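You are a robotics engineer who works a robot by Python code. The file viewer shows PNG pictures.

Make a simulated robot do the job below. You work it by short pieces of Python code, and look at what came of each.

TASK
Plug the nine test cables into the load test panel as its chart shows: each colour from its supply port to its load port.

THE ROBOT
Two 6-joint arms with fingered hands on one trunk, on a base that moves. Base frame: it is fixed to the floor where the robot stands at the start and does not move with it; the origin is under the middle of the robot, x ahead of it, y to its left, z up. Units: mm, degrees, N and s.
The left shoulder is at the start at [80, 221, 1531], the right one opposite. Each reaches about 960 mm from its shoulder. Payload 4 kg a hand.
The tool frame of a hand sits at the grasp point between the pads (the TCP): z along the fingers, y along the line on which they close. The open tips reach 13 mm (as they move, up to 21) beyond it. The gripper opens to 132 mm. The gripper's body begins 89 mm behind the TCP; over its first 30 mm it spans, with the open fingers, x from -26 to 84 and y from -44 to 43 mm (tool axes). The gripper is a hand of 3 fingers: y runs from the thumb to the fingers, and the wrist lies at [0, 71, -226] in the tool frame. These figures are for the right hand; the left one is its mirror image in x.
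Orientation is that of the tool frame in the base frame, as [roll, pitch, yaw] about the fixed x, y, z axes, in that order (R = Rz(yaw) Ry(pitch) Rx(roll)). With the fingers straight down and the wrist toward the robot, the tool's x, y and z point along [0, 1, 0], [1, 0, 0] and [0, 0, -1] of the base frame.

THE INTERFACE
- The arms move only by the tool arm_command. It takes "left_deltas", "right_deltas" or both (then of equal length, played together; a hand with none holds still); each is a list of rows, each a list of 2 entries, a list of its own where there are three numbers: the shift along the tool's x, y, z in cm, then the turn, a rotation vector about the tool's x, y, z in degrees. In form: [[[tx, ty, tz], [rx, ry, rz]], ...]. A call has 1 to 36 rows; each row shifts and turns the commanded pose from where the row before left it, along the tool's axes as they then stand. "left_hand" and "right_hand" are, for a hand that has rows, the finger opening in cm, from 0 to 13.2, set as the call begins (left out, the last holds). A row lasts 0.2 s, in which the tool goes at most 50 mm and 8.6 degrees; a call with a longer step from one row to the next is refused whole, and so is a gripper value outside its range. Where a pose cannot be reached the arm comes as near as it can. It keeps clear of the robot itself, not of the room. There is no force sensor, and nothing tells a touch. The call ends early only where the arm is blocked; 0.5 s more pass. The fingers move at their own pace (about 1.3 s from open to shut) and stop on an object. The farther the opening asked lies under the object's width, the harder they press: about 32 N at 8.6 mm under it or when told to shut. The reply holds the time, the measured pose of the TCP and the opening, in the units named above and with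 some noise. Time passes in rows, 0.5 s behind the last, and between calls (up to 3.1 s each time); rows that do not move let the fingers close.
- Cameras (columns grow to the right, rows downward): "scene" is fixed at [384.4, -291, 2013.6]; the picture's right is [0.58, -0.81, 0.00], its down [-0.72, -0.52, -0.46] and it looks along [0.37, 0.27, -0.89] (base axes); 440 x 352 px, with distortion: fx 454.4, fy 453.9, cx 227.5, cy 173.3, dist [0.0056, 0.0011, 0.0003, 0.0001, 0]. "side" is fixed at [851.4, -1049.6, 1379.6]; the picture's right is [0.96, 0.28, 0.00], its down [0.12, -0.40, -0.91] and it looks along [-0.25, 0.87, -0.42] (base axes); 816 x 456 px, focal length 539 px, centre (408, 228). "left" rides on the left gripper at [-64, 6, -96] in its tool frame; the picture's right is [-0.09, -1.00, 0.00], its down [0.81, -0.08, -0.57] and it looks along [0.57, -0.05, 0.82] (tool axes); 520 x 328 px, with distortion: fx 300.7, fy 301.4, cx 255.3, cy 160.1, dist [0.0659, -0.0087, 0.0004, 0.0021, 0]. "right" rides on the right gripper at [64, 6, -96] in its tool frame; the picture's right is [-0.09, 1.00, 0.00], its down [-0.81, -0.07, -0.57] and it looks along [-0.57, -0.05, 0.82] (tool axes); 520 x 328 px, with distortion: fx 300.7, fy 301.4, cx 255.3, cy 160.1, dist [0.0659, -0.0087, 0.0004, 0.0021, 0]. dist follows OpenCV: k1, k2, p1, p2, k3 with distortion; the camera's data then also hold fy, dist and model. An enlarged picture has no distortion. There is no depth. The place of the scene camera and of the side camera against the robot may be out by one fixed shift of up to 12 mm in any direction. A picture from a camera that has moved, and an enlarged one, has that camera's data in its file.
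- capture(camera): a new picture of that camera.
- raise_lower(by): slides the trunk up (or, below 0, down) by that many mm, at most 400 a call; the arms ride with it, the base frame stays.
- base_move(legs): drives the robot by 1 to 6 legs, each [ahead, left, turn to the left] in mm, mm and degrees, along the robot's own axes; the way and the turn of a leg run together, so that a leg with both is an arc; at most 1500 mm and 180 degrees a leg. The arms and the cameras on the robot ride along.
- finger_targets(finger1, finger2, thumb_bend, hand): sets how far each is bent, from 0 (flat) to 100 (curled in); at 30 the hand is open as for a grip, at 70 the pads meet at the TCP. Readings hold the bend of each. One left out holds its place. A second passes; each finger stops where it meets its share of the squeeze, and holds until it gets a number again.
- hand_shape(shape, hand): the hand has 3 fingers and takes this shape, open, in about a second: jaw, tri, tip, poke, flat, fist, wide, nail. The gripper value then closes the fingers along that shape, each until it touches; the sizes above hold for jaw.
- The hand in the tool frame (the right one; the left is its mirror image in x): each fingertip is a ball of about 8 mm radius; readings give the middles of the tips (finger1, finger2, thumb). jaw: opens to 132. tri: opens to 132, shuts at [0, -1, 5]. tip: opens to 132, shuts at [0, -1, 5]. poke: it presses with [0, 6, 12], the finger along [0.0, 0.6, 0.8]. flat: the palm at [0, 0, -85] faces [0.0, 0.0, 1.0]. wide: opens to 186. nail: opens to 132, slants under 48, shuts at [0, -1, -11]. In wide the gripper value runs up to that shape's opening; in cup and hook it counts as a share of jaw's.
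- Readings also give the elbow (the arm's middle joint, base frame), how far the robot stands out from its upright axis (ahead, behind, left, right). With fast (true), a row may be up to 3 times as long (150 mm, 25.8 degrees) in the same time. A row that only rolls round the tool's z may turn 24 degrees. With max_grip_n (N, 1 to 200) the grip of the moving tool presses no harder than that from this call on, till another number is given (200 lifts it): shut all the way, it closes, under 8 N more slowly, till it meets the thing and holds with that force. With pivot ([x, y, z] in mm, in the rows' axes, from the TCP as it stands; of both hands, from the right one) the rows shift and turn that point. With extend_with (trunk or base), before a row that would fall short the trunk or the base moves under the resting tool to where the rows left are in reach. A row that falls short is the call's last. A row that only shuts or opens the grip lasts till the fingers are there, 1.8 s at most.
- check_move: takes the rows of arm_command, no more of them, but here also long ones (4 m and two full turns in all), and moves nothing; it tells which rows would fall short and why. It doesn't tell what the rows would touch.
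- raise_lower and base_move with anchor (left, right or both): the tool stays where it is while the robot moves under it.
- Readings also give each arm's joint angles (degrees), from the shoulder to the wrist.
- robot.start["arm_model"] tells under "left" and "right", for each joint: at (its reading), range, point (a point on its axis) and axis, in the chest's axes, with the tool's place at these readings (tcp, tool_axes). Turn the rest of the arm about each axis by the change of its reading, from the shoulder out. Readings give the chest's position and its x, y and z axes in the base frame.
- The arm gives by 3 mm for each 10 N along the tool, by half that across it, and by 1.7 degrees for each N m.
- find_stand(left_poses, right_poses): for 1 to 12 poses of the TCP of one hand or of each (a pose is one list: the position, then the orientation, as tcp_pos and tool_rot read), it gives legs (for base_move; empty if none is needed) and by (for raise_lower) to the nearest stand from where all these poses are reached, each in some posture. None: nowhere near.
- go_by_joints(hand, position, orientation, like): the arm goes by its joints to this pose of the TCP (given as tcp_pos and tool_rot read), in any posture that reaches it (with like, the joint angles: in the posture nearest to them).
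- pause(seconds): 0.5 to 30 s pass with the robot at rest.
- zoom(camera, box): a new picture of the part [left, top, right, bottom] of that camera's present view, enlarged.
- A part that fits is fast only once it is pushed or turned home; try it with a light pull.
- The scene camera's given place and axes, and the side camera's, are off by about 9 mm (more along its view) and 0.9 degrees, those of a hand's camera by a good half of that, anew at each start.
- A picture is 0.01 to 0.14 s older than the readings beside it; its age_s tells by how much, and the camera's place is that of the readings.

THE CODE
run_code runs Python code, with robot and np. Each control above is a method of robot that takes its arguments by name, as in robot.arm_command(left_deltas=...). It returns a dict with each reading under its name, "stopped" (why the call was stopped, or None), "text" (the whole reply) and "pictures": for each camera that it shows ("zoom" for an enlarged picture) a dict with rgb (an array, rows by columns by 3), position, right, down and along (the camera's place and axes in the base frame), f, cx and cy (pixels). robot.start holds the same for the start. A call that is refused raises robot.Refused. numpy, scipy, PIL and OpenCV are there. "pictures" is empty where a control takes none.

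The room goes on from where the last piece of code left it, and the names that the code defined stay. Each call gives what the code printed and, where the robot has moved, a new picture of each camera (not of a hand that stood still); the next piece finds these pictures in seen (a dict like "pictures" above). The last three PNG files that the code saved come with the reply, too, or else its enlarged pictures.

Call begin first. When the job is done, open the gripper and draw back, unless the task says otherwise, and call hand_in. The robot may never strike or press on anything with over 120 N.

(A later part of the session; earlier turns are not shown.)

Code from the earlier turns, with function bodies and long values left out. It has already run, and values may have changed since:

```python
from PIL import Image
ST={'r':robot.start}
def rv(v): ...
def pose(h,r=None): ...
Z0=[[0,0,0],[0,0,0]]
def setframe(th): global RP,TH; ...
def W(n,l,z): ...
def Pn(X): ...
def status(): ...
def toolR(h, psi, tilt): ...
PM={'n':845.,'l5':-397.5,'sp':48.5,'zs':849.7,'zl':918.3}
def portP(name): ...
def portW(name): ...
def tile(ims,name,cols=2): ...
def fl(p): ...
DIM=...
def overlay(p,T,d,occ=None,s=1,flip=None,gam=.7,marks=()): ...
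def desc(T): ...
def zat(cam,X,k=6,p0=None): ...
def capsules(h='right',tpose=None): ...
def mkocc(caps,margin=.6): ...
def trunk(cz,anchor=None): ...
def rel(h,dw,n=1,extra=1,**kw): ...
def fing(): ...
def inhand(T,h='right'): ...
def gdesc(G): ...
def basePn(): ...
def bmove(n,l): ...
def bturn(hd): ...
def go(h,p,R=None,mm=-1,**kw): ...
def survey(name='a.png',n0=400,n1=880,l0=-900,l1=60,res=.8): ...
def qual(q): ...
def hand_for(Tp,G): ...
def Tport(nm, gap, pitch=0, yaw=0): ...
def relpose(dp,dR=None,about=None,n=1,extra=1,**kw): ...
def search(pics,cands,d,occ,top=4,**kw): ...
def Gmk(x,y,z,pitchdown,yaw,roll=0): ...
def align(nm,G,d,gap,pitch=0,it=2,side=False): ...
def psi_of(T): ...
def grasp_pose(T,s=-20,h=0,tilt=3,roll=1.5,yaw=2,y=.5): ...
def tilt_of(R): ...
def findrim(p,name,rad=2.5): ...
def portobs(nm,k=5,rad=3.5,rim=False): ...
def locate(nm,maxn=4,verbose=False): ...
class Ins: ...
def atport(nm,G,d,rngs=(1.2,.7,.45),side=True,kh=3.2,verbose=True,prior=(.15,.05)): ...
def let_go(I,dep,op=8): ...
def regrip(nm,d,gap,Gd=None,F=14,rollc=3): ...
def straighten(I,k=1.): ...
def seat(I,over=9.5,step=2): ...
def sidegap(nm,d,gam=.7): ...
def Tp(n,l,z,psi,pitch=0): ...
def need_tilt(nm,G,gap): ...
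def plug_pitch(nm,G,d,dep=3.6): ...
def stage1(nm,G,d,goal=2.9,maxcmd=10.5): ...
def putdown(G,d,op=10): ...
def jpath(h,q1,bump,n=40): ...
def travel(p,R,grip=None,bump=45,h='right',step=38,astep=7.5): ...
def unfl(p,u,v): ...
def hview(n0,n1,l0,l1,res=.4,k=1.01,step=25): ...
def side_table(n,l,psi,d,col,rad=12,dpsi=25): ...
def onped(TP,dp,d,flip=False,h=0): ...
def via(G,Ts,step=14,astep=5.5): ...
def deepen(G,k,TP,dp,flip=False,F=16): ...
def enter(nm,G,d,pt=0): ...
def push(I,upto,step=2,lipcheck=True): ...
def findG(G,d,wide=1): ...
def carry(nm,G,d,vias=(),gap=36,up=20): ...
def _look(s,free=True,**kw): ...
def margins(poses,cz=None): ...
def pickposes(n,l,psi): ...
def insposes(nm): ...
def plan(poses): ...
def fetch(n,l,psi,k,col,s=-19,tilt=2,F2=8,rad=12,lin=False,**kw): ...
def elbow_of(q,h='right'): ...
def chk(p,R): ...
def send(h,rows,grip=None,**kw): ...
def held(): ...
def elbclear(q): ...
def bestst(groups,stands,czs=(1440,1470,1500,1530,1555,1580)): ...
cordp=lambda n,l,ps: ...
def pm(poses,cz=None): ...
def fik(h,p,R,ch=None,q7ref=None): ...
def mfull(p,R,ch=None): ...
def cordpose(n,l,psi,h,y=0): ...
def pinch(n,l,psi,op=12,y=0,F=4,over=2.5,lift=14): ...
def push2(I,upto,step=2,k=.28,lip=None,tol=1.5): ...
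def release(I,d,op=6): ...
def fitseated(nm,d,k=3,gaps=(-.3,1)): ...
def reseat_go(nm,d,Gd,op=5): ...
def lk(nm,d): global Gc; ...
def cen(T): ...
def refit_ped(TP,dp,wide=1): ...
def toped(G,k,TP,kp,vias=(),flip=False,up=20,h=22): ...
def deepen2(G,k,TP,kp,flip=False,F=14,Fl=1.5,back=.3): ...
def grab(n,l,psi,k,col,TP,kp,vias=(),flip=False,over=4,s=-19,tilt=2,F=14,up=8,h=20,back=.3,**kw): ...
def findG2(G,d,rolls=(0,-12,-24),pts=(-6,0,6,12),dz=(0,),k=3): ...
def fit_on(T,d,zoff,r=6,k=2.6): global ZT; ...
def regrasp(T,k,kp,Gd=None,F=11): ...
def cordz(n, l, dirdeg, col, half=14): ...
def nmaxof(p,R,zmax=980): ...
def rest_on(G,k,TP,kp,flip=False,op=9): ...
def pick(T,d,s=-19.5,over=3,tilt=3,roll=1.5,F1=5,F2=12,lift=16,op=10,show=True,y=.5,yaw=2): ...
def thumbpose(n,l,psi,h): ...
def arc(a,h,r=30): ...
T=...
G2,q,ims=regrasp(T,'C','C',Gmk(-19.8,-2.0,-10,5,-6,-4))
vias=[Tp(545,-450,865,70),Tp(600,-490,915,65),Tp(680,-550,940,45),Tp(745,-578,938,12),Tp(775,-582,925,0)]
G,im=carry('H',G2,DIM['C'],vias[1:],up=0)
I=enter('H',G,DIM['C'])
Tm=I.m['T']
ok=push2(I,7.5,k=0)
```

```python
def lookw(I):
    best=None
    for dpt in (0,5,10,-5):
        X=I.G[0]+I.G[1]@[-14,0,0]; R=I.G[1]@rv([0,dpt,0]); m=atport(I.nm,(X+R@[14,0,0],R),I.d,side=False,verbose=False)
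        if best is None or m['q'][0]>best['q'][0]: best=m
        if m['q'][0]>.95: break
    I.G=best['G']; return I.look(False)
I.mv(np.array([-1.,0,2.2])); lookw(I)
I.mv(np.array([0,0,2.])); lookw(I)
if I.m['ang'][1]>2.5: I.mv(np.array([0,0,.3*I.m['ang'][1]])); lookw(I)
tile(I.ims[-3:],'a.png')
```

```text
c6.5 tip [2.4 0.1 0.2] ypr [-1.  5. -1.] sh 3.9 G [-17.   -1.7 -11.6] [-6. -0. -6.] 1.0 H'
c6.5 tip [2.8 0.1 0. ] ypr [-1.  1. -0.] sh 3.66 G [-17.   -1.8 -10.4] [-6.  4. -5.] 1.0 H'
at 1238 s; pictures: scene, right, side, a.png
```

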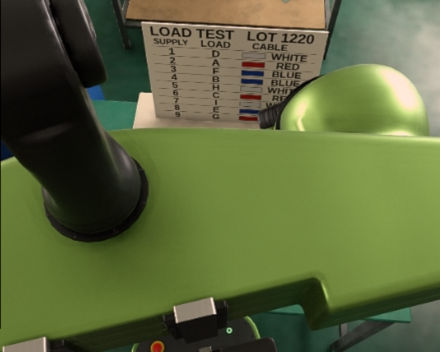

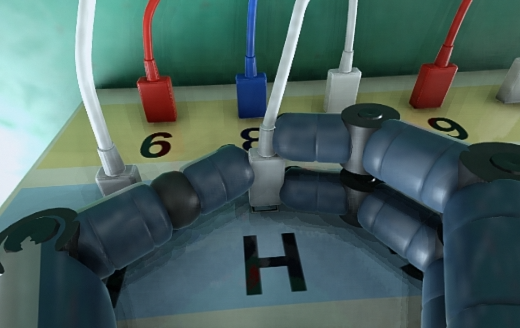

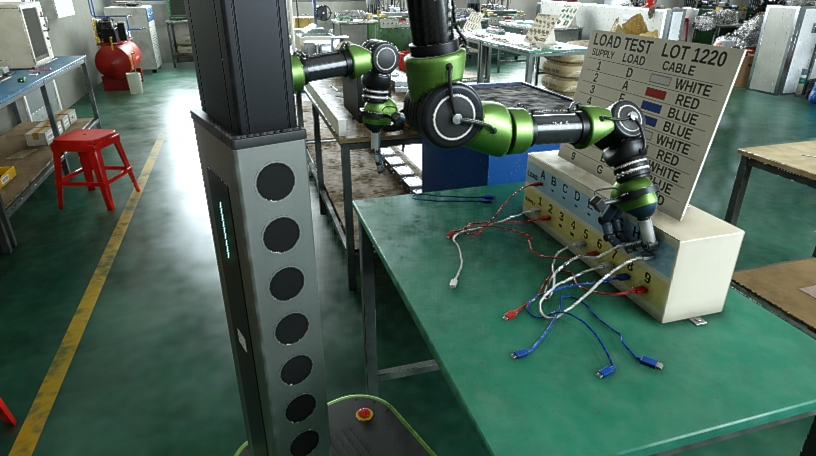

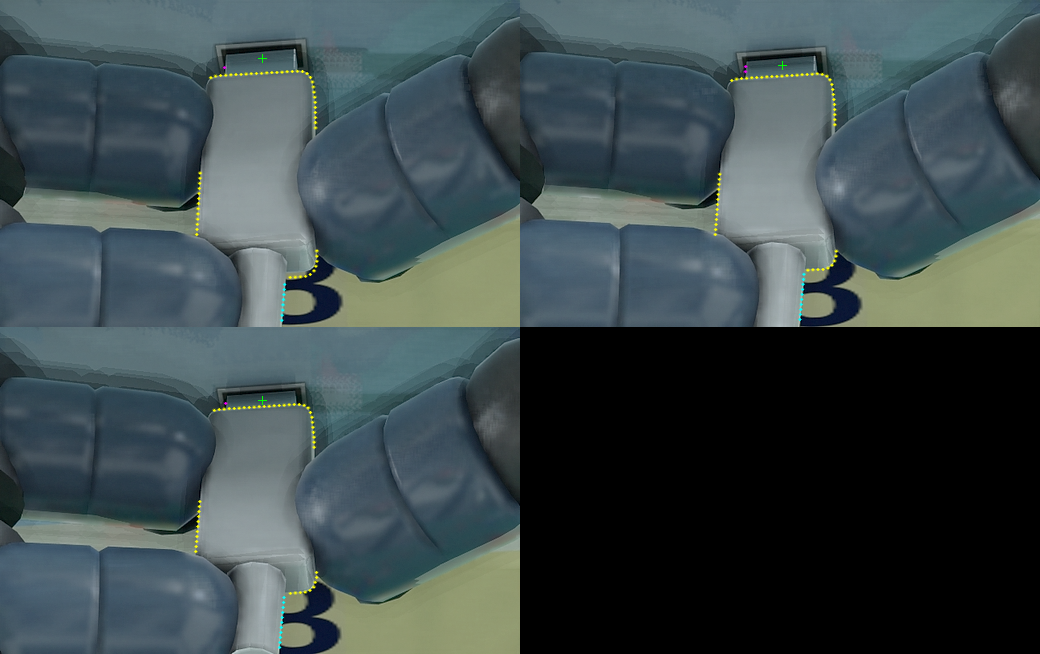

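```python
import inspect
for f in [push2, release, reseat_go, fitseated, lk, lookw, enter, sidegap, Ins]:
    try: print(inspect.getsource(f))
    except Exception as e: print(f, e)
print(status())
print(I.cmd, I.G[:3,3] if hasattr(I.G,'shape') else I.G)
```

```text
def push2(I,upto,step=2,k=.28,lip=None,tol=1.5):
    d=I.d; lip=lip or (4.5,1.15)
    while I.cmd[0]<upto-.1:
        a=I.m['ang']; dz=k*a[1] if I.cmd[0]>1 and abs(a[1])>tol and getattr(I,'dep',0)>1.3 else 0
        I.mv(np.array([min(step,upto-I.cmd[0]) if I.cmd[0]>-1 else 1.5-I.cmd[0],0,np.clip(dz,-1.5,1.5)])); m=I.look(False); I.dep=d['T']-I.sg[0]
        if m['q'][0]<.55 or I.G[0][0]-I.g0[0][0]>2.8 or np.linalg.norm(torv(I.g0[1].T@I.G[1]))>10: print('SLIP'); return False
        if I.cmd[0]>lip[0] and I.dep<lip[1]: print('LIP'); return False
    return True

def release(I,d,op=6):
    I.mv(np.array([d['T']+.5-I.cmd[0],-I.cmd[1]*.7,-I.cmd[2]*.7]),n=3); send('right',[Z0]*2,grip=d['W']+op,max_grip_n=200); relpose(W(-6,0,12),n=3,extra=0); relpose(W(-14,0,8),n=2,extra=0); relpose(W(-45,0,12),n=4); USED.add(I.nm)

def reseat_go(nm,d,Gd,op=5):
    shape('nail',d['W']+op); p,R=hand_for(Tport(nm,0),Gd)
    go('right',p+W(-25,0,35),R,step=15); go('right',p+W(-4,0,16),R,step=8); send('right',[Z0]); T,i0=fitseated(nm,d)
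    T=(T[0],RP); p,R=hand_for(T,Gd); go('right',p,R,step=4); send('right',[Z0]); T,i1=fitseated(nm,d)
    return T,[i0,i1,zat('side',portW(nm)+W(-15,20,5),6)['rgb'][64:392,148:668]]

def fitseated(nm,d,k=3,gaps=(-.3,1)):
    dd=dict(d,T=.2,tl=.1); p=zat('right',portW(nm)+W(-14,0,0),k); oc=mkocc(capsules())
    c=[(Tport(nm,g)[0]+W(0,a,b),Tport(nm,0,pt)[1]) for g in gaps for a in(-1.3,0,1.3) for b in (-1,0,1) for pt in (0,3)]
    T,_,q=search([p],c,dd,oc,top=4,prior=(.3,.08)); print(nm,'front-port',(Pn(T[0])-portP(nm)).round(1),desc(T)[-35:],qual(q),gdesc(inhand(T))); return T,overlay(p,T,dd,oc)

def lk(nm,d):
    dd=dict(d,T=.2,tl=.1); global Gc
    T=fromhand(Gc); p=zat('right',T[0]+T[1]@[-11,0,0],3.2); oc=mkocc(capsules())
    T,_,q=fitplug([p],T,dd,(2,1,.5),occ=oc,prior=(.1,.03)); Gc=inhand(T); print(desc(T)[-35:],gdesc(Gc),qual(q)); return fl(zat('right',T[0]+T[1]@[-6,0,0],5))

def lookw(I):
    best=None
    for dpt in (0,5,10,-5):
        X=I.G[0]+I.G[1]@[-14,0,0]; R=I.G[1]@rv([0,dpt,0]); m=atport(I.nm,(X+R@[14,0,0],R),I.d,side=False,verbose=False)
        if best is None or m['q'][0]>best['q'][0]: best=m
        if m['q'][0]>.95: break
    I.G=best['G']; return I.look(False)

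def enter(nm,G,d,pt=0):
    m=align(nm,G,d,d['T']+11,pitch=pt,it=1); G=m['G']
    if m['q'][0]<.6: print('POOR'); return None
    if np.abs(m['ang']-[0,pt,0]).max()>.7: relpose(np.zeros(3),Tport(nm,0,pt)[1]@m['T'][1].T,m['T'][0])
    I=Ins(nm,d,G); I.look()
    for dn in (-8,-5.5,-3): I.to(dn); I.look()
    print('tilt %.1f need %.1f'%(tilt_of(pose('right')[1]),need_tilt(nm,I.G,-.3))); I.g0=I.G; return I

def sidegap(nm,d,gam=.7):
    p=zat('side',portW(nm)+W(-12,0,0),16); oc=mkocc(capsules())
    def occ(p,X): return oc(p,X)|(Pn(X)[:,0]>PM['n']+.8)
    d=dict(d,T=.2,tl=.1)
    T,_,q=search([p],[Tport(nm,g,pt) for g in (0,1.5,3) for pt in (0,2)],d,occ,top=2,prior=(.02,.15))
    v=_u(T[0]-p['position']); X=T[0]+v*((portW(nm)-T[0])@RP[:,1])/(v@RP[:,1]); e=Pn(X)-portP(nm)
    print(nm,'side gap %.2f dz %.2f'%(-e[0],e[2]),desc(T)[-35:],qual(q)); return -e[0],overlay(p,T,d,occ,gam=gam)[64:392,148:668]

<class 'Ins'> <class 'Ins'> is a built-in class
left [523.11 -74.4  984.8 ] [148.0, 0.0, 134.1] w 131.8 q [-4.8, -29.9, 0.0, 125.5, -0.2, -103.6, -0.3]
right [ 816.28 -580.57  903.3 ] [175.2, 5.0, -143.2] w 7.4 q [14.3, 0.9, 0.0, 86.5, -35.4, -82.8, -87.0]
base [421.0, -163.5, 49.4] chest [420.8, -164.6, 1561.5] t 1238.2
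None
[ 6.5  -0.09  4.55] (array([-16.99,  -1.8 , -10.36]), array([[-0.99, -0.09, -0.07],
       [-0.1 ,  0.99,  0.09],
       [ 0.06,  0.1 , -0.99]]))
at 1238 s; pictures: none, as the robot has not moved
```

```python
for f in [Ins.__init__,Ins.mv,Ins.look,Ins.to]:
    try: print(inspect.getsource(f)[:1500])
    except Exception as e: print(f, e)
d=DIM['C']
m=I.look(False); I.g0=I.G; print(I.sg, I.cmd)
ok=push2(I,9.5); print(ok,I.dep,I.cmd)
tile([fl(zat('right',portW('H')+W(-12,0,0),3.5)), zat('side',portW('H')+W(-15,20,5),8)['rgb'][64:392,148:668]],'a.png')
```

```text
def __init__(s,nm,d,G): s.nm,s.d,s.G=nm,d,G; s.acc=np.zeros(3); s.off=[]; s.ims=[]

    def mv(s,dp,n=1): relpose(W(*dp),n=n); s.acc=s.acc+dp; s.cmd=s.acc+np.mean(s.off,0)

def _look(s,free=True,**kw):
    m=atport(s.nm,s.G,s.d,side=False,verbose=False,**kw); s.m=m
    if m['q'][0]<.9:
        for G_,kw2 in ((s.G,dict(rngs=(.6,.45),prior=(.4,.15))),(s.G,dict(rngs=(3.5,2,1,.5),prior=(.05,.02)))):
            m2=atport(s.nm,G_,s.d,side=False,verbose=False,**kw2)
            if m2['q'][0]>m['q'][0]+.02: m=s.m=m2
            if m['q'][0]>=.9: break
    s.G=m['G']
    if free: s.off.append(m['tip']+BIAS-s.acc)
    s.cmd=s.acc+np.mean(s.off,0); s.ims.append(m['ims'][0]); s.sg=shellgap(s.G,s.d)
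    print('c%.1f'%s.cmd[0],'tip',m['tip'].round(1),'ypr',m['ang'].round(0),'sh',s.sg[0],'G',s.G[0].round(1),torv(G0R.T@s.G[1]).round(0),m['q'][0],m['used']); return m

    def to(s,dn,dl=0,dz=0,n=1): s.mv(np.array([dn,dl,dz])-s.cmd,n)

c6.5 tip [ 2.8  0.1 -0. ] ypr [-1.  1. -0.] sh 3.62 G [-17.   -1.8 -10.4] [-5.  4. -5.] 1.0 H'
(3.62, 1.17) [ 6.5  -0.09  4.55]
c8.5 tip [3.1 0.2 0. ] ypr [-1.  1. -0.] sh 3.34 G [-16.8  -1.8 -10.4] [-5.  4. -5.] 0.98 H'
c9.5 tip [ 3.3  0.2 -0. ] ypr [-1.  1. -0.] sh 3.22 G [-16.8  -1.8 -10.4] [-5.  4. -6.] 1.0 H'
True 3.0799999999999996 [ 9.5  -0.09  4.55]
at 1240 s; pictures: scene, side, a.png
```

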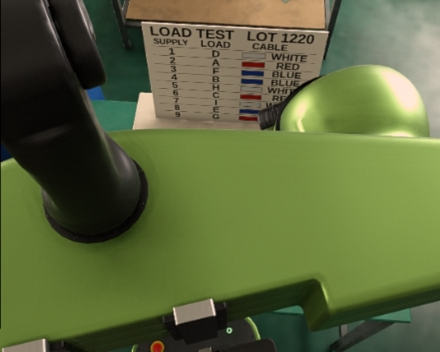

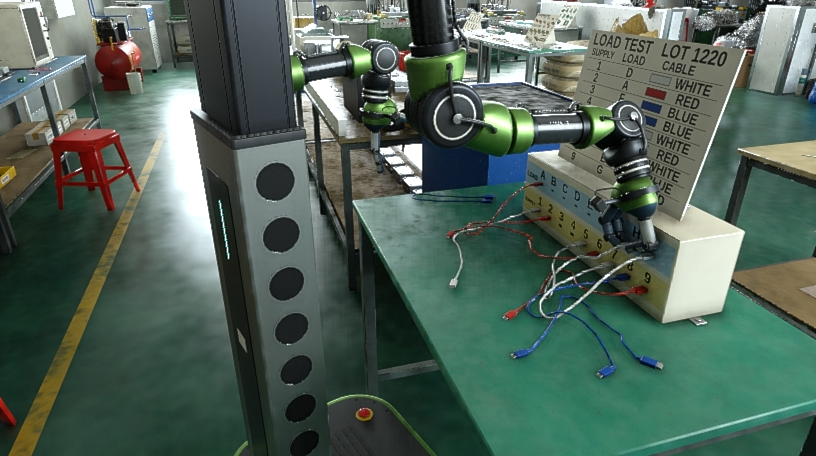

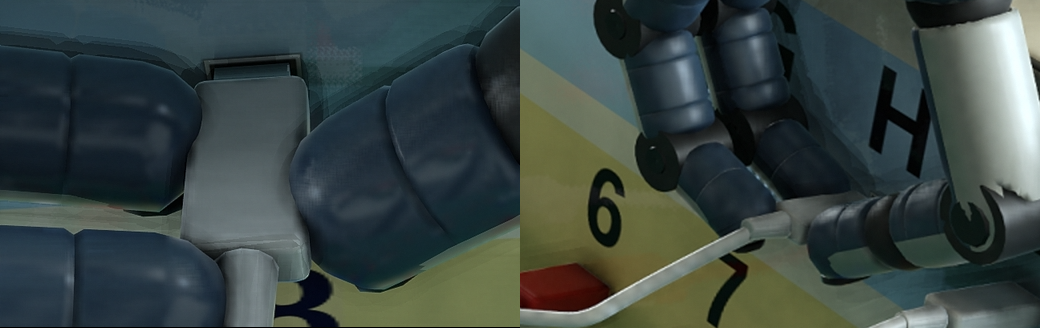

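```python
for i in range(3):
    a=I.m['ang']
    I.mv(np.array([-1.8,0,np.clip(.28*a[1],-1,1)])); m=I.look(False)
print(I.cmd, pose('right')[0], Pn(pose('right')[0]))
tile([fl(zat('right',portW('H')+W(-12,0,0),3.5)), zat('side',portW('H')+W(-15,20,5),8)['rgb'][64:392,148:668]],'a.png')
```

```text
c7.7 tip [3.4 0.2 0. ] ypr [-0.  1. -0.] sh 3.02 G [-17.   -1.5 -10.3] [-5.  4. -5.] 0.95 H'
c5.9 tip [3.3 0.2 0.1] ypr [-0. -0. -0.] sh 2.94 G [-16.9  -1.6 -10. ] [-5.  5. -5.] 0.97 H'
c4.1 tip [ 4.1  0.2 -0.5] ypr [ 0. -2. -0.] sh 2.9 G [-17.1  -1.7  -9.4] [-5.  7. -5.] 0.93 H'
[ 4.1  -0.09  5.08] [1002.1  -56.1  904.6] [ 818.08 -581.47  904.6 ]
at 1241 s; pictures: scene, side, a.png
```

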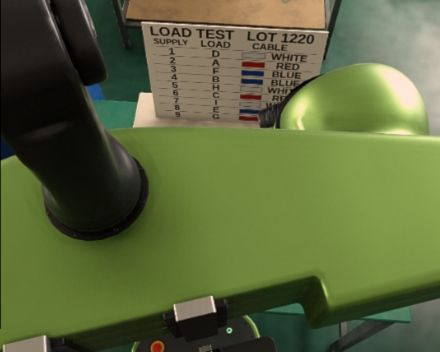

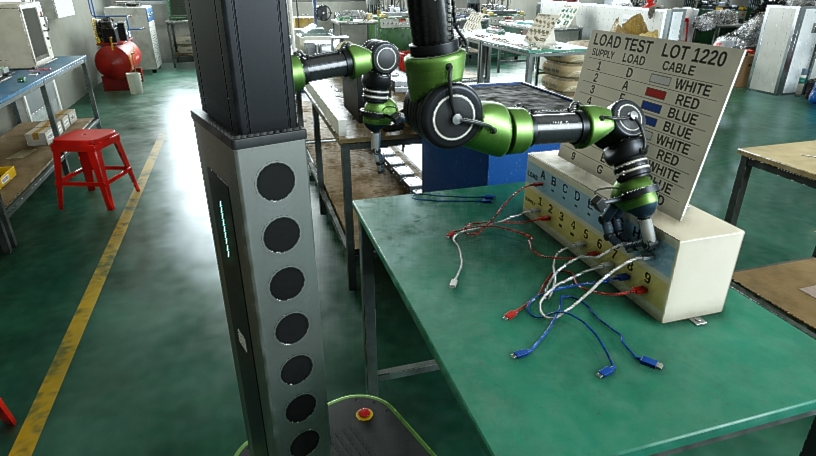

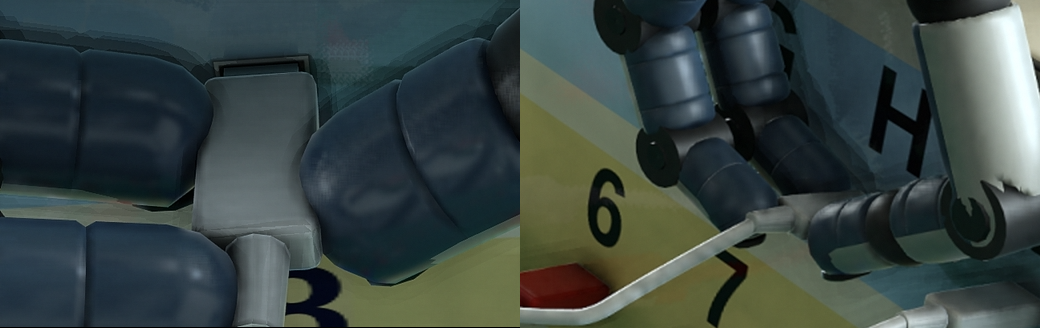

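```python
for dv in ([-.5,0,-1.5],[-.5,0,-1.0]):
    I.mv(np.array(dv)); m=I.look(False); print(Pn(pose('right')[0]), tilt_of(pose('right')[1]))
print(I.cmd)
tile([fl(zat('right',portW('H')+W(-12,0,0),3.5)), zat('side',portW('H')+W(-15,20,5),8)['rgb'][64:392,148:668]],'a.png')
```

```text
c3.6 tip [ 3.9  0.2 -0.4] ypr [ 1. -1.  0.] sh 2.98 G [-17.4  -1.3  -9.9] [-5.  6. -4.] 1.0 H'
[ 817.32 -581.35  903.7 ] 4.698247363944619
c3.1 tip [ 3.6  0.2 -0.1] ypr [1. 1. 0.] sh 2.98 G [-17.5  -1.4 -10.2] [-5.  4. -4.] 0.98 H'
[ 817.51 -581.23  904.7 ] 4.698247363944619
[ 3.1  -0.09  2.58]
at 1242 s; pictures: scene, side, a.png
```

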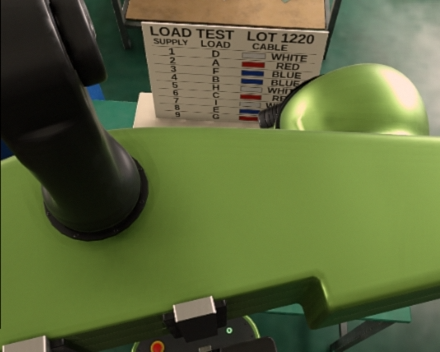

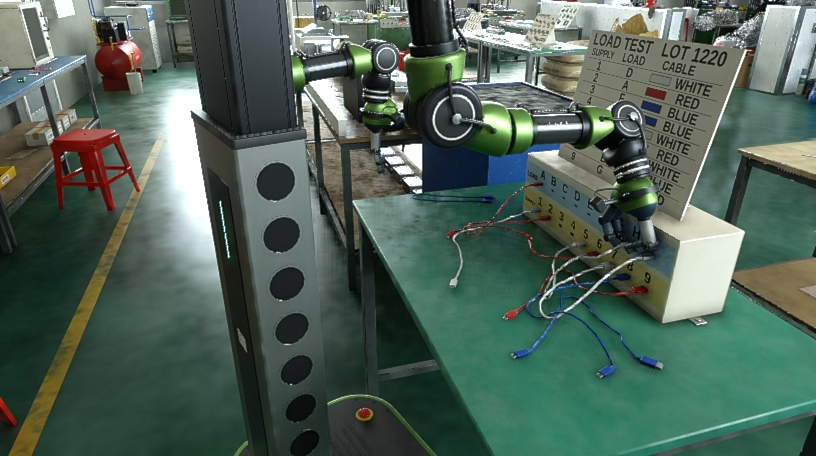

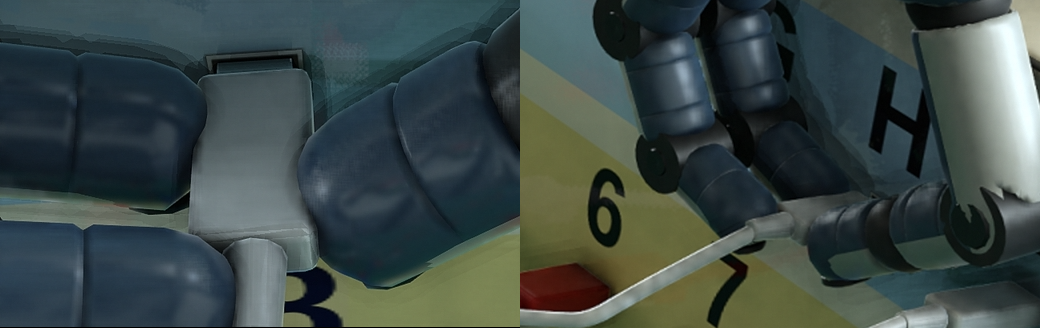

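```python
send('right',[Z0]*2,grip=0,max_grip_n=2); m=I.look(False)
send('right',[Z0]*3,grip=d['W']+3,max_grip_n=200); m=I.look(False); print(ST['r']['right_grip_width'])
tile([fl(zat('right',portW('H')+W(-12,0,0),3.5)), zat('side',portW('H')+W(-15,20,5),8)['rgb'][64:392,148:668]],'a.png')
```

```text
c3.1 tip [ 3.5  0.2 -0.1] ypr [ 0.  2. -0.] sh 3.1 G [-17.3  -1.4 -10.2] [-5.  3. -5.] 0.94 H'
c3.1 tip [ 4.2 -0.1  2.1] ypr [-1. 10.  1.] sh 0.94 G [-16.9  -1.3 -11.9] [-5. -5. -5.] 0.87 H'
16.3
at 1245 s; pictures: scene, right, side, a.png
```

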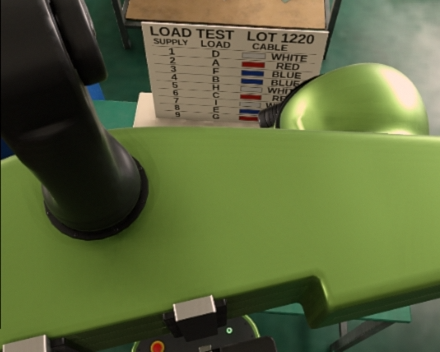

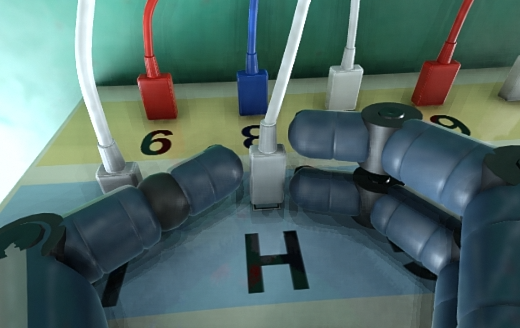

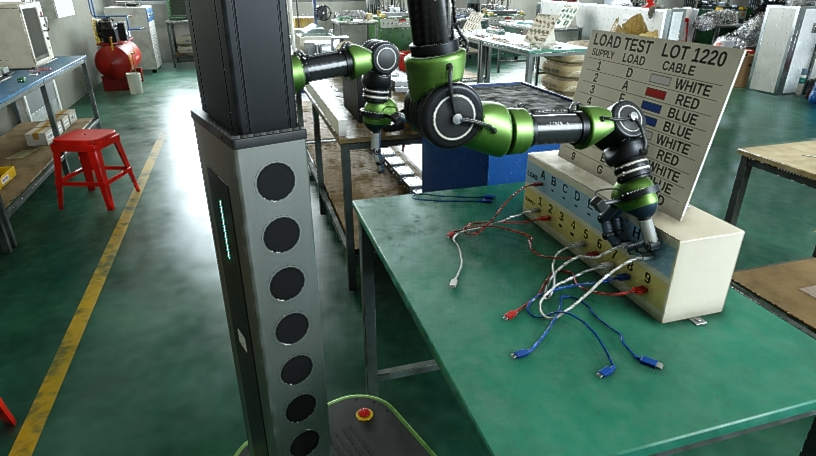

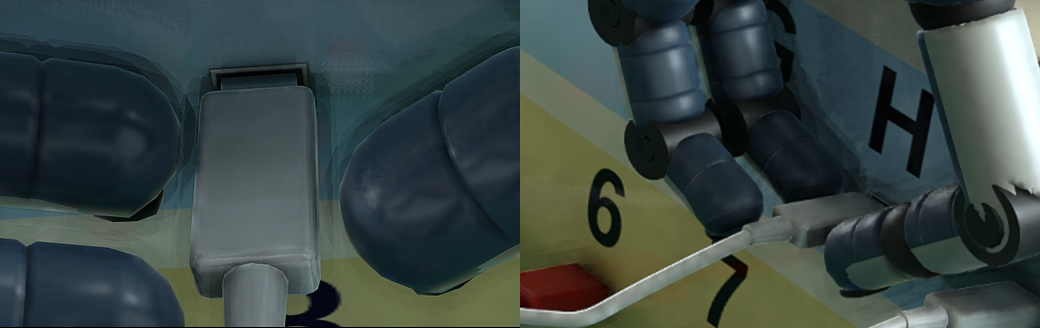

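```python
def fitpart(nm,d,k=3.2):
    p=zat('right',portW(nm)+W(-14,0,0),k); ps=zat('side',portW(nm)+W(-14,0,0),14); oc=mkocc(capsules())
    def occ(p,X): return oc(p,X)|(Pn(X)[:,0]>PM['n']-.3)
    c=[]
    for g in (2,3,4):
        for pt in (2,5,8,11):
            for a in (-1,0,1):
                for b in (-1,0,1):
                    T=Tport(nm,g,pt); c.append((T[0]+W(0,a,b),T[1]))
    T,_,q=search([p],c,d,occ,top=6,prior=(.2,.05)); print('hand',(Pn(T[0])-portP(nm)).round(1),desc(T)[-35:],qual(q),gdesc(inhand(T)))
    T2,_,q2=search([ps],c,d,occ,top=6,prior=(.2,.05)); print('side',(Pn(T2[0])-portP(nm)).round(1),desc(T2)[-35:],qual(q2))
    return T,T2,[overlay(p,T,d,occ),overlay(ps,T2,d,occ)[64:392,148:668]]
T,T2,ims=fitpart('H',d); tile(ims,'a.png')
```

```text
hand [-2.3  0.2 -0.8]  ] yaw -0.2 pitch(up+) 2.3 roll 0.6 [0.9] inhand [-16.38  -1.25 -10.12] rot(roll,pitch,yaw in plug axes) [-4.42  2.53 -5.02]
side [-3.4 -0.5  0.1] 8] yaw -1.0 pitch(up+) 2.2 roll 1.6 [0.83]
at 1245 s; pictures: a.png
```

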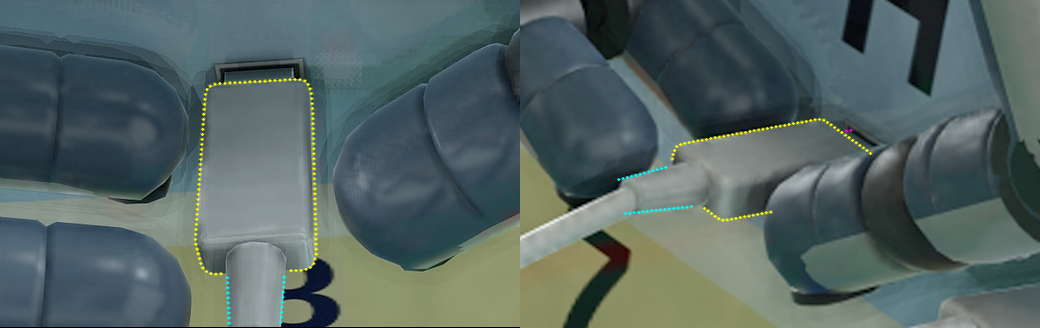

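```python
Gd=Gmk(-20,-2,-9.9,5.5,-6,-5)
Tl=(T[0],RP@rv([0,-2,0])); p,R=hand_for(Tl,Gd); print(Pn(p)-Pn(pose('right')[0]),tilt_of(R))
go('right',p,R,step=2,astep=1.5); send('right',[Z0])
T,T2,ims=fitpart('H',d)
send('right',[Z0],grip=0,max_grip_n=4); send('right',[Z0]*3)
T,T2,ims2=fitpart('H',d); tile(ims+ims2,'a.png'); print(fing())
```

```text
[-3.15  0.08 -0.92] 7.242819667592657
hand [-1.1  0.  -0.7] 8] yaw -0.3 pitch(up+) 2.5 roll 0.4 [0.91] inhand [-20.72  -1.67  -9.38] rot(roll,pitch,yaw in plug axes) [-4.81  5.14 -5.82]
side [-3.5 -0.4  0.1] 2] yaw -1.1 pitch(up+) 2.4 roll 0.3 [0.82]
hand [-1.8 -0.1  0.1] 07] yaw 0.3 pitch(up+) 7.4 roll 0.3 [0.83] inhand [-20.45  -1.79 -10.23] rot(roll,pitch,yaw in plug axes) [-5.02  0.31 -4.94]
side [-3.5 -0.5  0.1] 08] yaw 0.5 pitch(up+) 1.5 roll 1.4 [0.94]
w 7.4 tips [[12.0, 9.4, -10.7], [-11.3, 12.0, -12.1], [0.6, -13.2, -11.6]]
at 1248 s; pictures: scene, right, side, a.png
```

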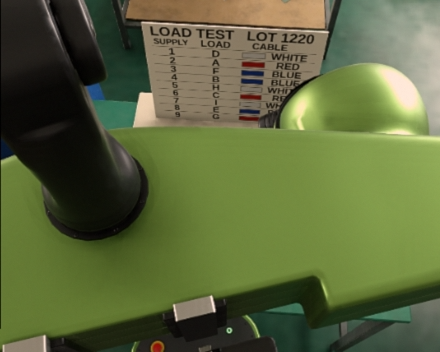

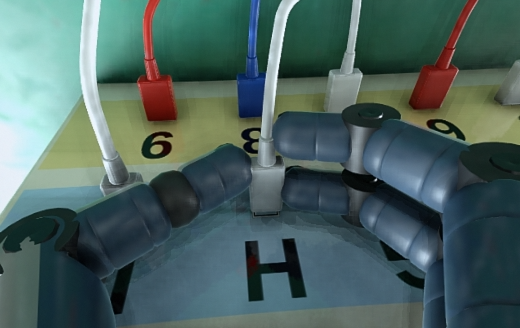

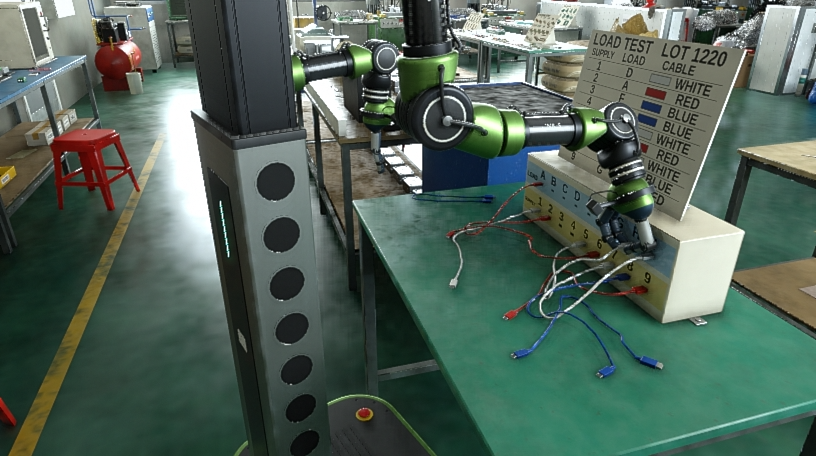

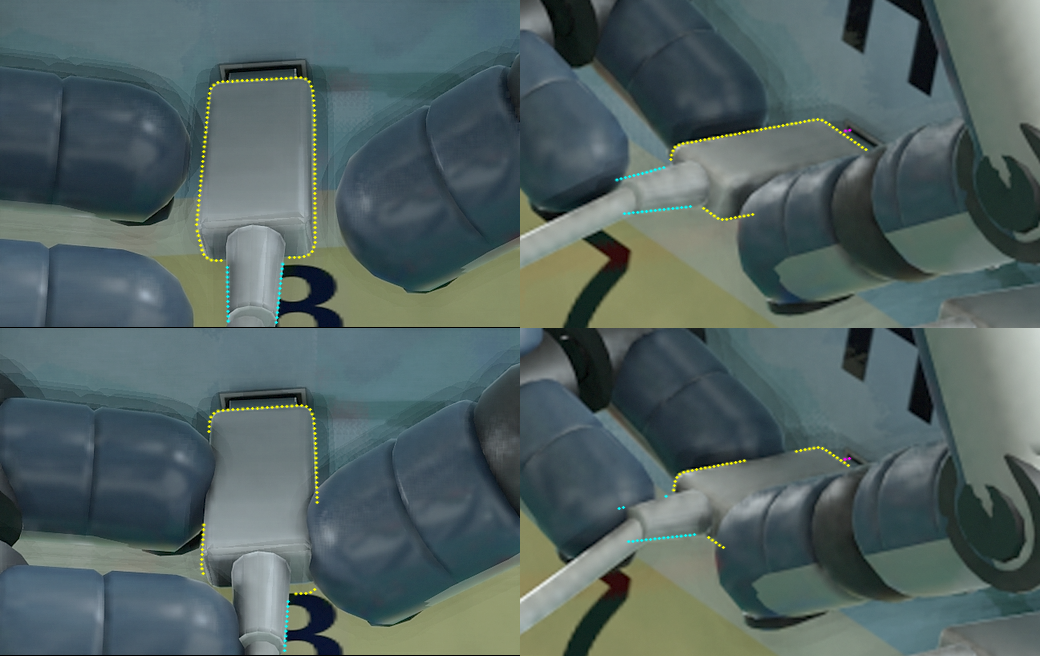

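```python
send('right',[Z0]*2,grip=0,max_grip_n=11)
I.G=Gmk(-20.7,-1.8,-9.5,6,-5,-5); I.acc=np.zeros(3); I.off=[np.array([3.1,0,0])]
m=I.look(False); I.g0=I.G; I.dep=3.1
ok=push2(I,9); print(ok,I.dep,I.cmd)
if ok: ok=push2(I,15.5); print(ok,I.dep,I.cmd)
tile([I.ims[-1],fl(zat('right',portW('H')+W(-12,0,0),3.5)), zat('side',portW('H')+W(-15,20,5),8)['rgb'][64:392,148:668]],'a.png')
```

```text
c3.1 tip [ 4.5  0.3 -0.9] ypr [1. 1. 1.] sh 3.14 G [-21.   -1.7  -9.5] [-4.  6. -5.] 0.92 H'
c5.1 tip [ 3.8  0.2 -0.4] ypr [1. 2. 1.] sh 3.14 G [-20.8  -1.5  -9.9] [-4.  5. -5.] 0.9 H'
c7.1 tip [ 3.9  0.2 -0.4] ypr [1. 3. 1.] sh 3.14 G [-20.5  -1.5  -9.9] [-4.  5. -5.] 0.94 H'
c9.0 tip [3.3 0.2 0.1] ypr [1. 3. 1.] sh 3.18 G [-20.   -1.4 -10.3] [-4.  5. -5.] 0.92 H'
True 3.1199999999999997 [9.   0.   1.42]
c11.0 tip [4.3 0.2 1.1] ypr [0. 5. 2.] sh 1.3 G [-19.8  -1.4 -10.8] [-4.  3. -5.] 0.73 H'
c13.0 tip [6.9 0.8 0.4] ypr [ 1. -2.  1.] sh 1.78 G [-19.2  -1.3  -8.8] [-3. 10. -4.] 0.91 
c15.0 tip [7.3 0.8 0.3] ypr [ 1. -1.  1.] sh 1.7 G [-19.1  -1.3  -9. ] [-4.  9. -5.] 0.93 
c15.5 tip [7.2 0.8 0.3] ypr [ 1. -2.  1.] sh 1.7 G [-18.9  -1.3  -9. ] [-4.  9. -5.] 0.91 
True 4.6 [15.5  0.   2.9]
at 1255 s; pictures: scene, right, side, a.png
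```

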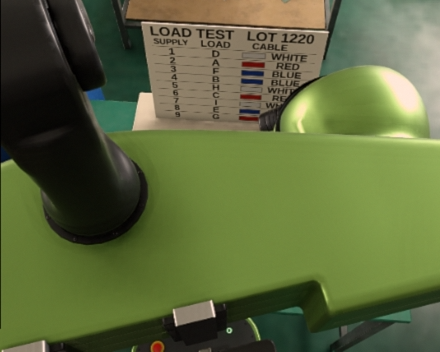

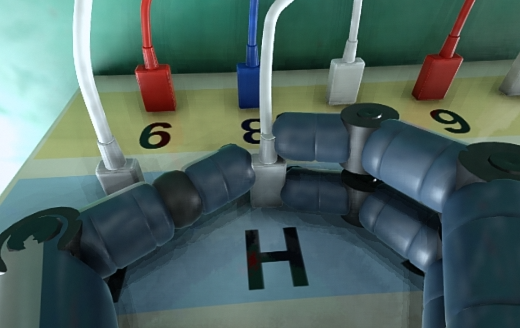

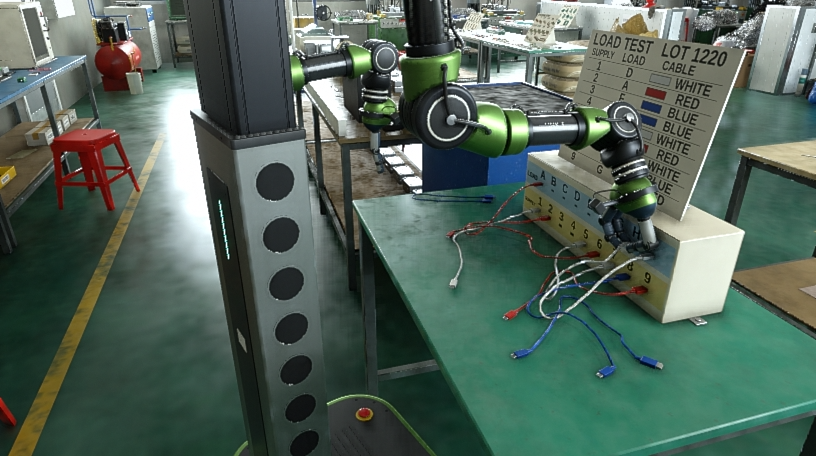

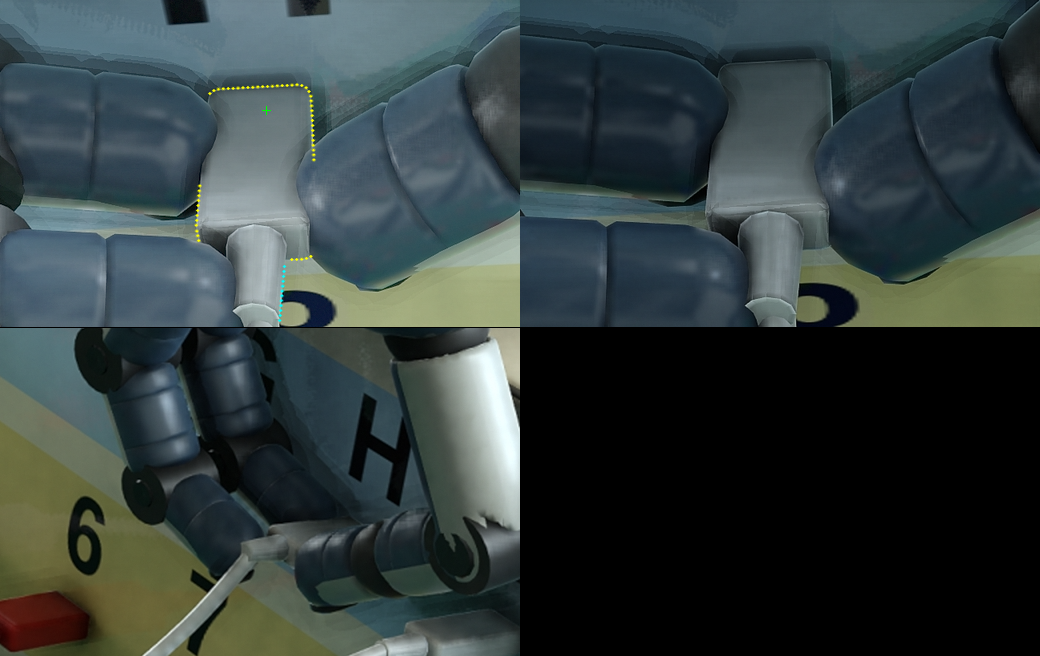

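```python
release(I,d)
rel('right',[0,0,40],n=3)
ims=[]
for nm,k in (('H','C'),('I','C'),('7','A'),('8','A'),('9','A')):
    g,im=sidegap(nm,DIM[k]); ims.append(im)
tile(ims[:4],'b.png'); survey('a.png')
```

```text
H side gap -0.06 dz 0.09 3] yaw 0.9 pitch(up+) -0.4 roll 2.5 [0.96]
I side gap -0.19 dz 0.01 6] yaw 0.8 pitch(up+) -0.6 roll 1.3 [0.98]
7 side gap -0.44 dz -0.30 1] yaw 0.4 pitch(up+) 1.5 roll -0.0 [0.99]
8 side gap -0.32 dz 0.03 ] yaw -0.0 pitch(up+) 1.2 roll -1.0 [1.0]
9 side gap -0.33 dz -0.34 ] yaw -0.2 pitch(up+) 1.4 roll -1.6 [0.98]
at 1262 s; pictures: scene, right, side, b.png, a.png
```

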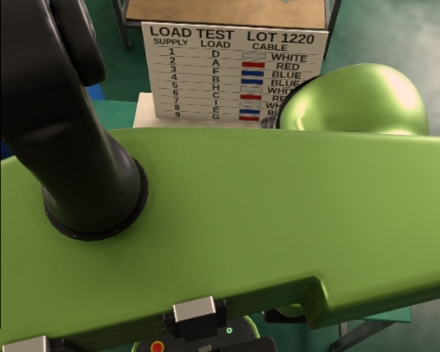

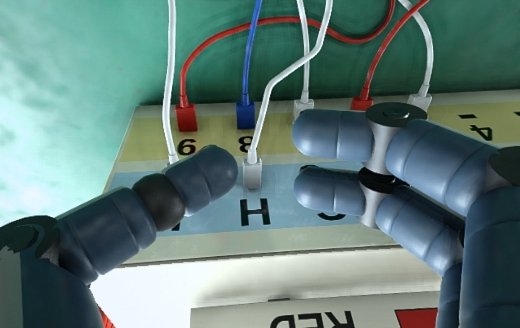

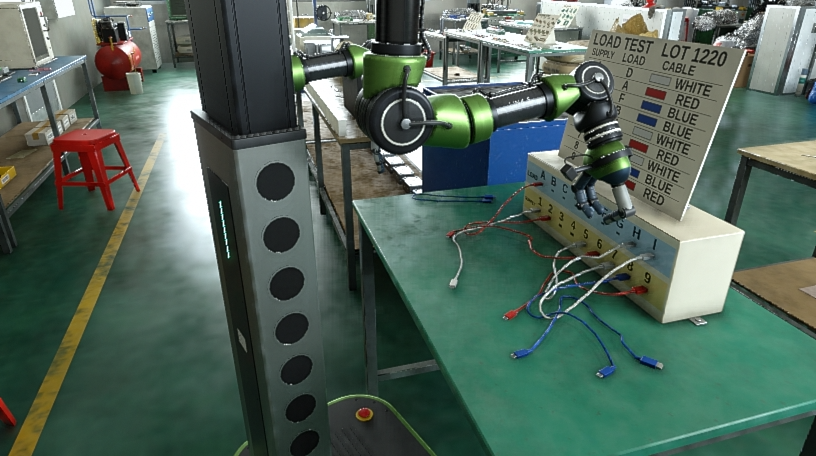

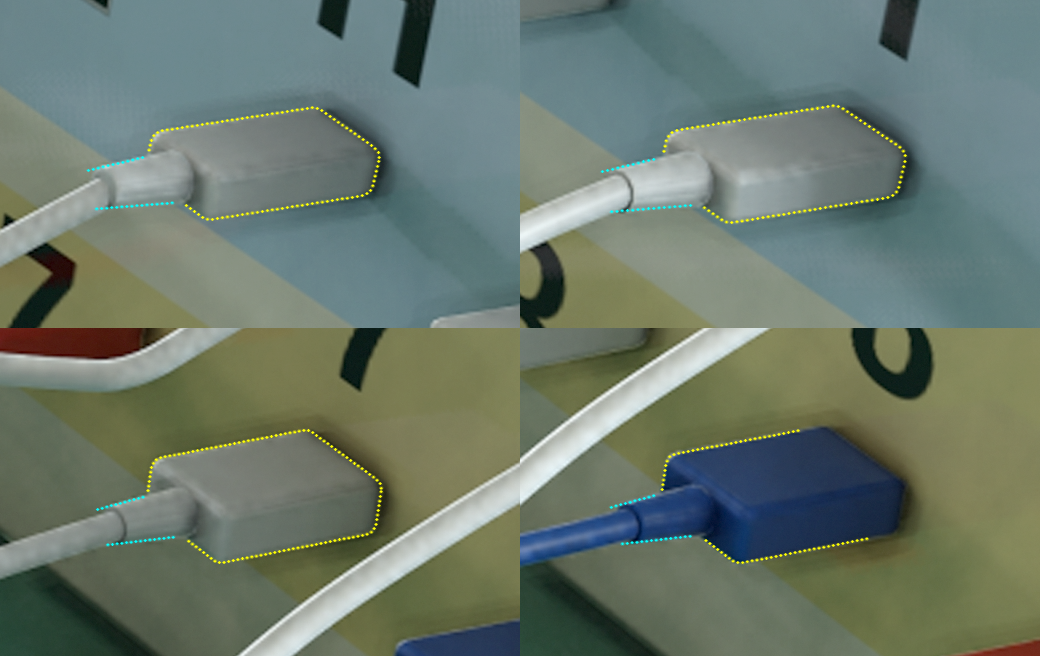

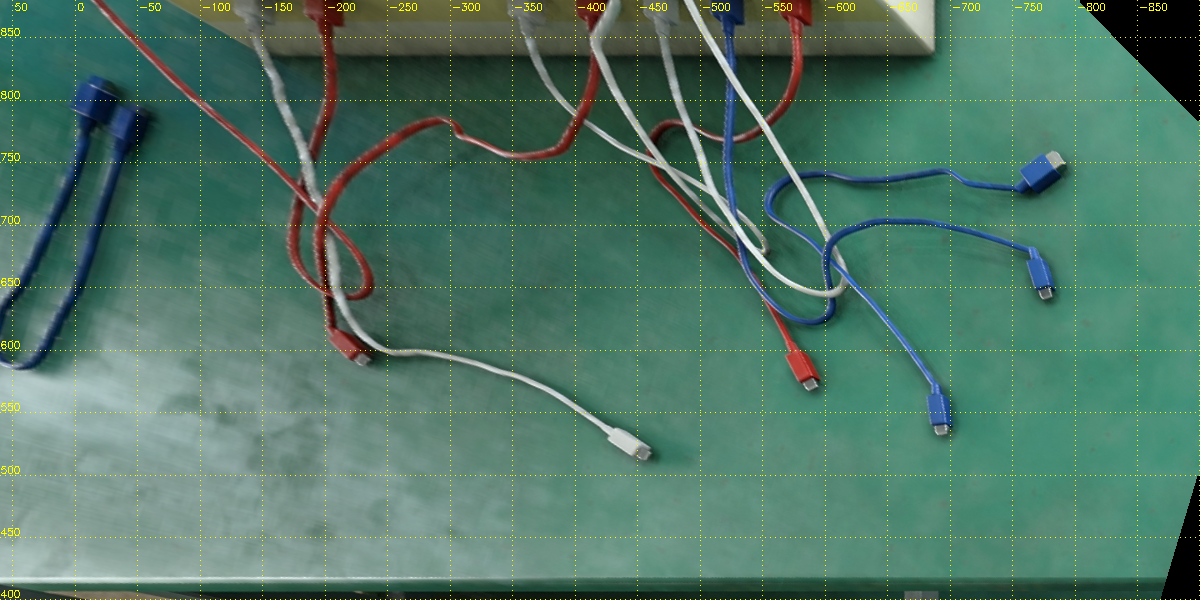

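```python
print(basePn())
groups={'R3C':[pickposes(587,-581,-150+5)],'pedB3C':[pickposes(553,-690,-175),pickposes(553,-690,5)],'G':[insposes('G')],'B3A':[pickposes(743,-767,-60)],'pedB2C':[pickposes(660,-772,-165),pickposes(660,-772,15)],'S3':[insposes('3')]}
bestst(groups,[tuple(basePn()),(245,-435,7.5),(265,-435,7.5),(265,-480,5),(265,-400,15),(248,-334,34)])
p=zat('side',W(660,-590,805),4.0); Image.fromarray(p['rgb']).save('a.png')
```

```text
[ 269.12 -362.69   17.2 ]
(np.float64(269.12205180214005), np.float64(-362.693494887634), np.float64(17.199999999999996)) R3C -7@1580/0 | pedB3C -10@1580/0 | G 24@1580/0 | B3A 12@1530/0 | pedB2C 7@1580/0 | S3 13@1530/0
(245, -435, 7.5) R3C 16@1580/0 | pedB3C 22@1580/1 | G 16@1580/0 | B3A 7@1530/0 | pedB2C 17@1580/1 | S3 5@1440/0
(265, -435, 7.5) R3C 17@1580/0 | pedB3C 23@1580/1 | G 18@1580/0 | B3A 9@1555/0 | pedB2C 12@1580/1 | S3 5@1470/0
(265, -480, 5) R3C 22@1580/0 | pedB3C 28@1580/1 | G 15@1580/0 | B3A 8@1555/0 | pedB2C 19@1580/1 | S3 -7@1440/0
(265, -400, 15) R3C 2@1580/0 | pedB3C -21@1580/0 | G 20@1580/0 | B3A 11@1555/0 | pedB2C 8@1580/0 | S3 9@1500/0
(248, -334, 34) R3C -15@1580/0 | pedB3C 3@1580/0 | G 15@1470/0 | B3A 14@1500/0 | pedB2C 14@1580/1 | S3 18@1555/0
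at 1262 s; pictures: a.png
```

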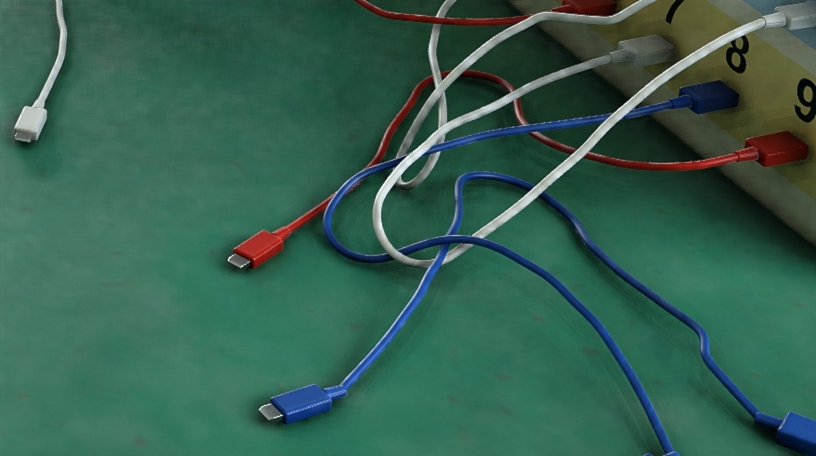

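```python
groups={'R3C':[pickposes(587,-581,-150+5)],'pedW1C':[pickposes(524,-443,-123+7)],'pedW1Cf':[pickposes(524,-443,57+7)],'G':[insposes('G')],'mid':[[(W(650,-500,900),toolR('right',-80,2))]]}
bestst(groups,[(245,-435,7.5),(265,-435,7.5),(265,-480,5),(230,-480,5),(200,-450,0),(200,-400,0),(230,-400,-10),(230,-450,-10),(180,-350,0),(230,-350,-10),(230,-330,-25)])
```

```text
(245, -435, 7.5) R3C 16@1580/0 | pedW1C 19@1580/0 | pedW1Cf 31@1530/0 | G 16@1580/0 | mid -6@1580/0
(265, -435, 7.5) R3C 17@1580/0 | pedW1C 21@1580/0 | pedW1Cf 30@1530/0 | G 18@1580/0 | mid -6@1580/0
(265, -480, 5) R3C 22@1580/0 | pedW1C 17@1530/0 | pedW1Cf 28@1530/0 | G 15@1580/0 | mid -4@1580/0
(230, -480, 5) R3C 20@1580/0 | pedW1C 11@1530/0 | pedW1Cf 28@1500/0 | G 13@1555/0 | mid -3@1580/0
(200, -450, 0) R3C 16@1580/0 | pedW1C 6@1530/0 | pedW1Cf 31@1500/0 | G 13@1500/0 | mid -1@1580/0
(200, -400, 0) R3C 15@1580/0 | pedW1C 11@1580/0 | pedW1Cf 35@1470/0 | G 15@1500/0 | mid -3@1580/0
(230, -400, -10) R3C 15@1580/0 | pedW1C 6@1530/0 | pedW1Cf 35@1470/0 | G 15@1500/0 | mid -2@1580/0
(230, -450, -10) R3C 16@1555/0 | pedW1C 1@1470/0 | pedW1Cf 31@1470/0 | G 11@1500/0 | mid 0@1580/0
(180, -350, 0) R3C 12@1580/0 | pedW1C 10@1580/0 | pedW1Cf 36@1470/0 | G 16@1470/0 | mid -3@1580/0
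(230, -350, -10) R3C 12@1580/0 | pedW1C 9@1580/0 | pedW1Cf 36@1470/0 | G 17@1500/0 | mid -3@1580/0
(230, -330, -25) R3C 10@1555/0 | pedW1C 0@1580/0 | pedW1Cf 35@1440/0 | G 13@1440/0 | mid 2@1580/0
at 1262 s; pictures: none, as the robot has not moved
```

```python
rel('right',W(-40,0,0) if False else [0,0,0],n=1) if False else None
relpose(W(-50,0,0),n=4)
bturn(7.5); bmove(262,-435); trunk(1580); status()
TP,ip=side_table(524,-443,-123,DIM['C'],'white')
T0,i0=side_table(587,-581,-150,DIM['C'],'red')
tile([ip,i0],'a.png')
```

```text
base [ 267.63 -366.01    7.6 ]
base [ 261.94 -433.21    7.6 ]
left [ 562.3  -190.07 1001.9 ] [148.0, -0.1, 124.5] w 131.8 q [-4.7, -29.9, 0.0, 125.5, -0.2, -103.7, -0.4]
right [ 653.29 -720.79  993.7 ] [175.4, 8.0, -152.1] w 19.0 q [13.4, -19.1, 0.0, 117.2, -35.1, -89.2, -91.3]
base [452.6, -227.0, 39.8] chest [451.5, -226.3, 1578.8] t 1268.0
side coarse 0.75 pos [ 518.35 -453.99  803.35] yaw -124.2 pitch(up+) 0.2 roll 0.0 [0.82]
side coarse 0.62 pos [ 574.81 -588.72  803.35] yaw -152.8 pitch(up+) 0.1 roll -0.1 [0.73]
at 1268 s; pictures: scene, right, left, side, a.png
```

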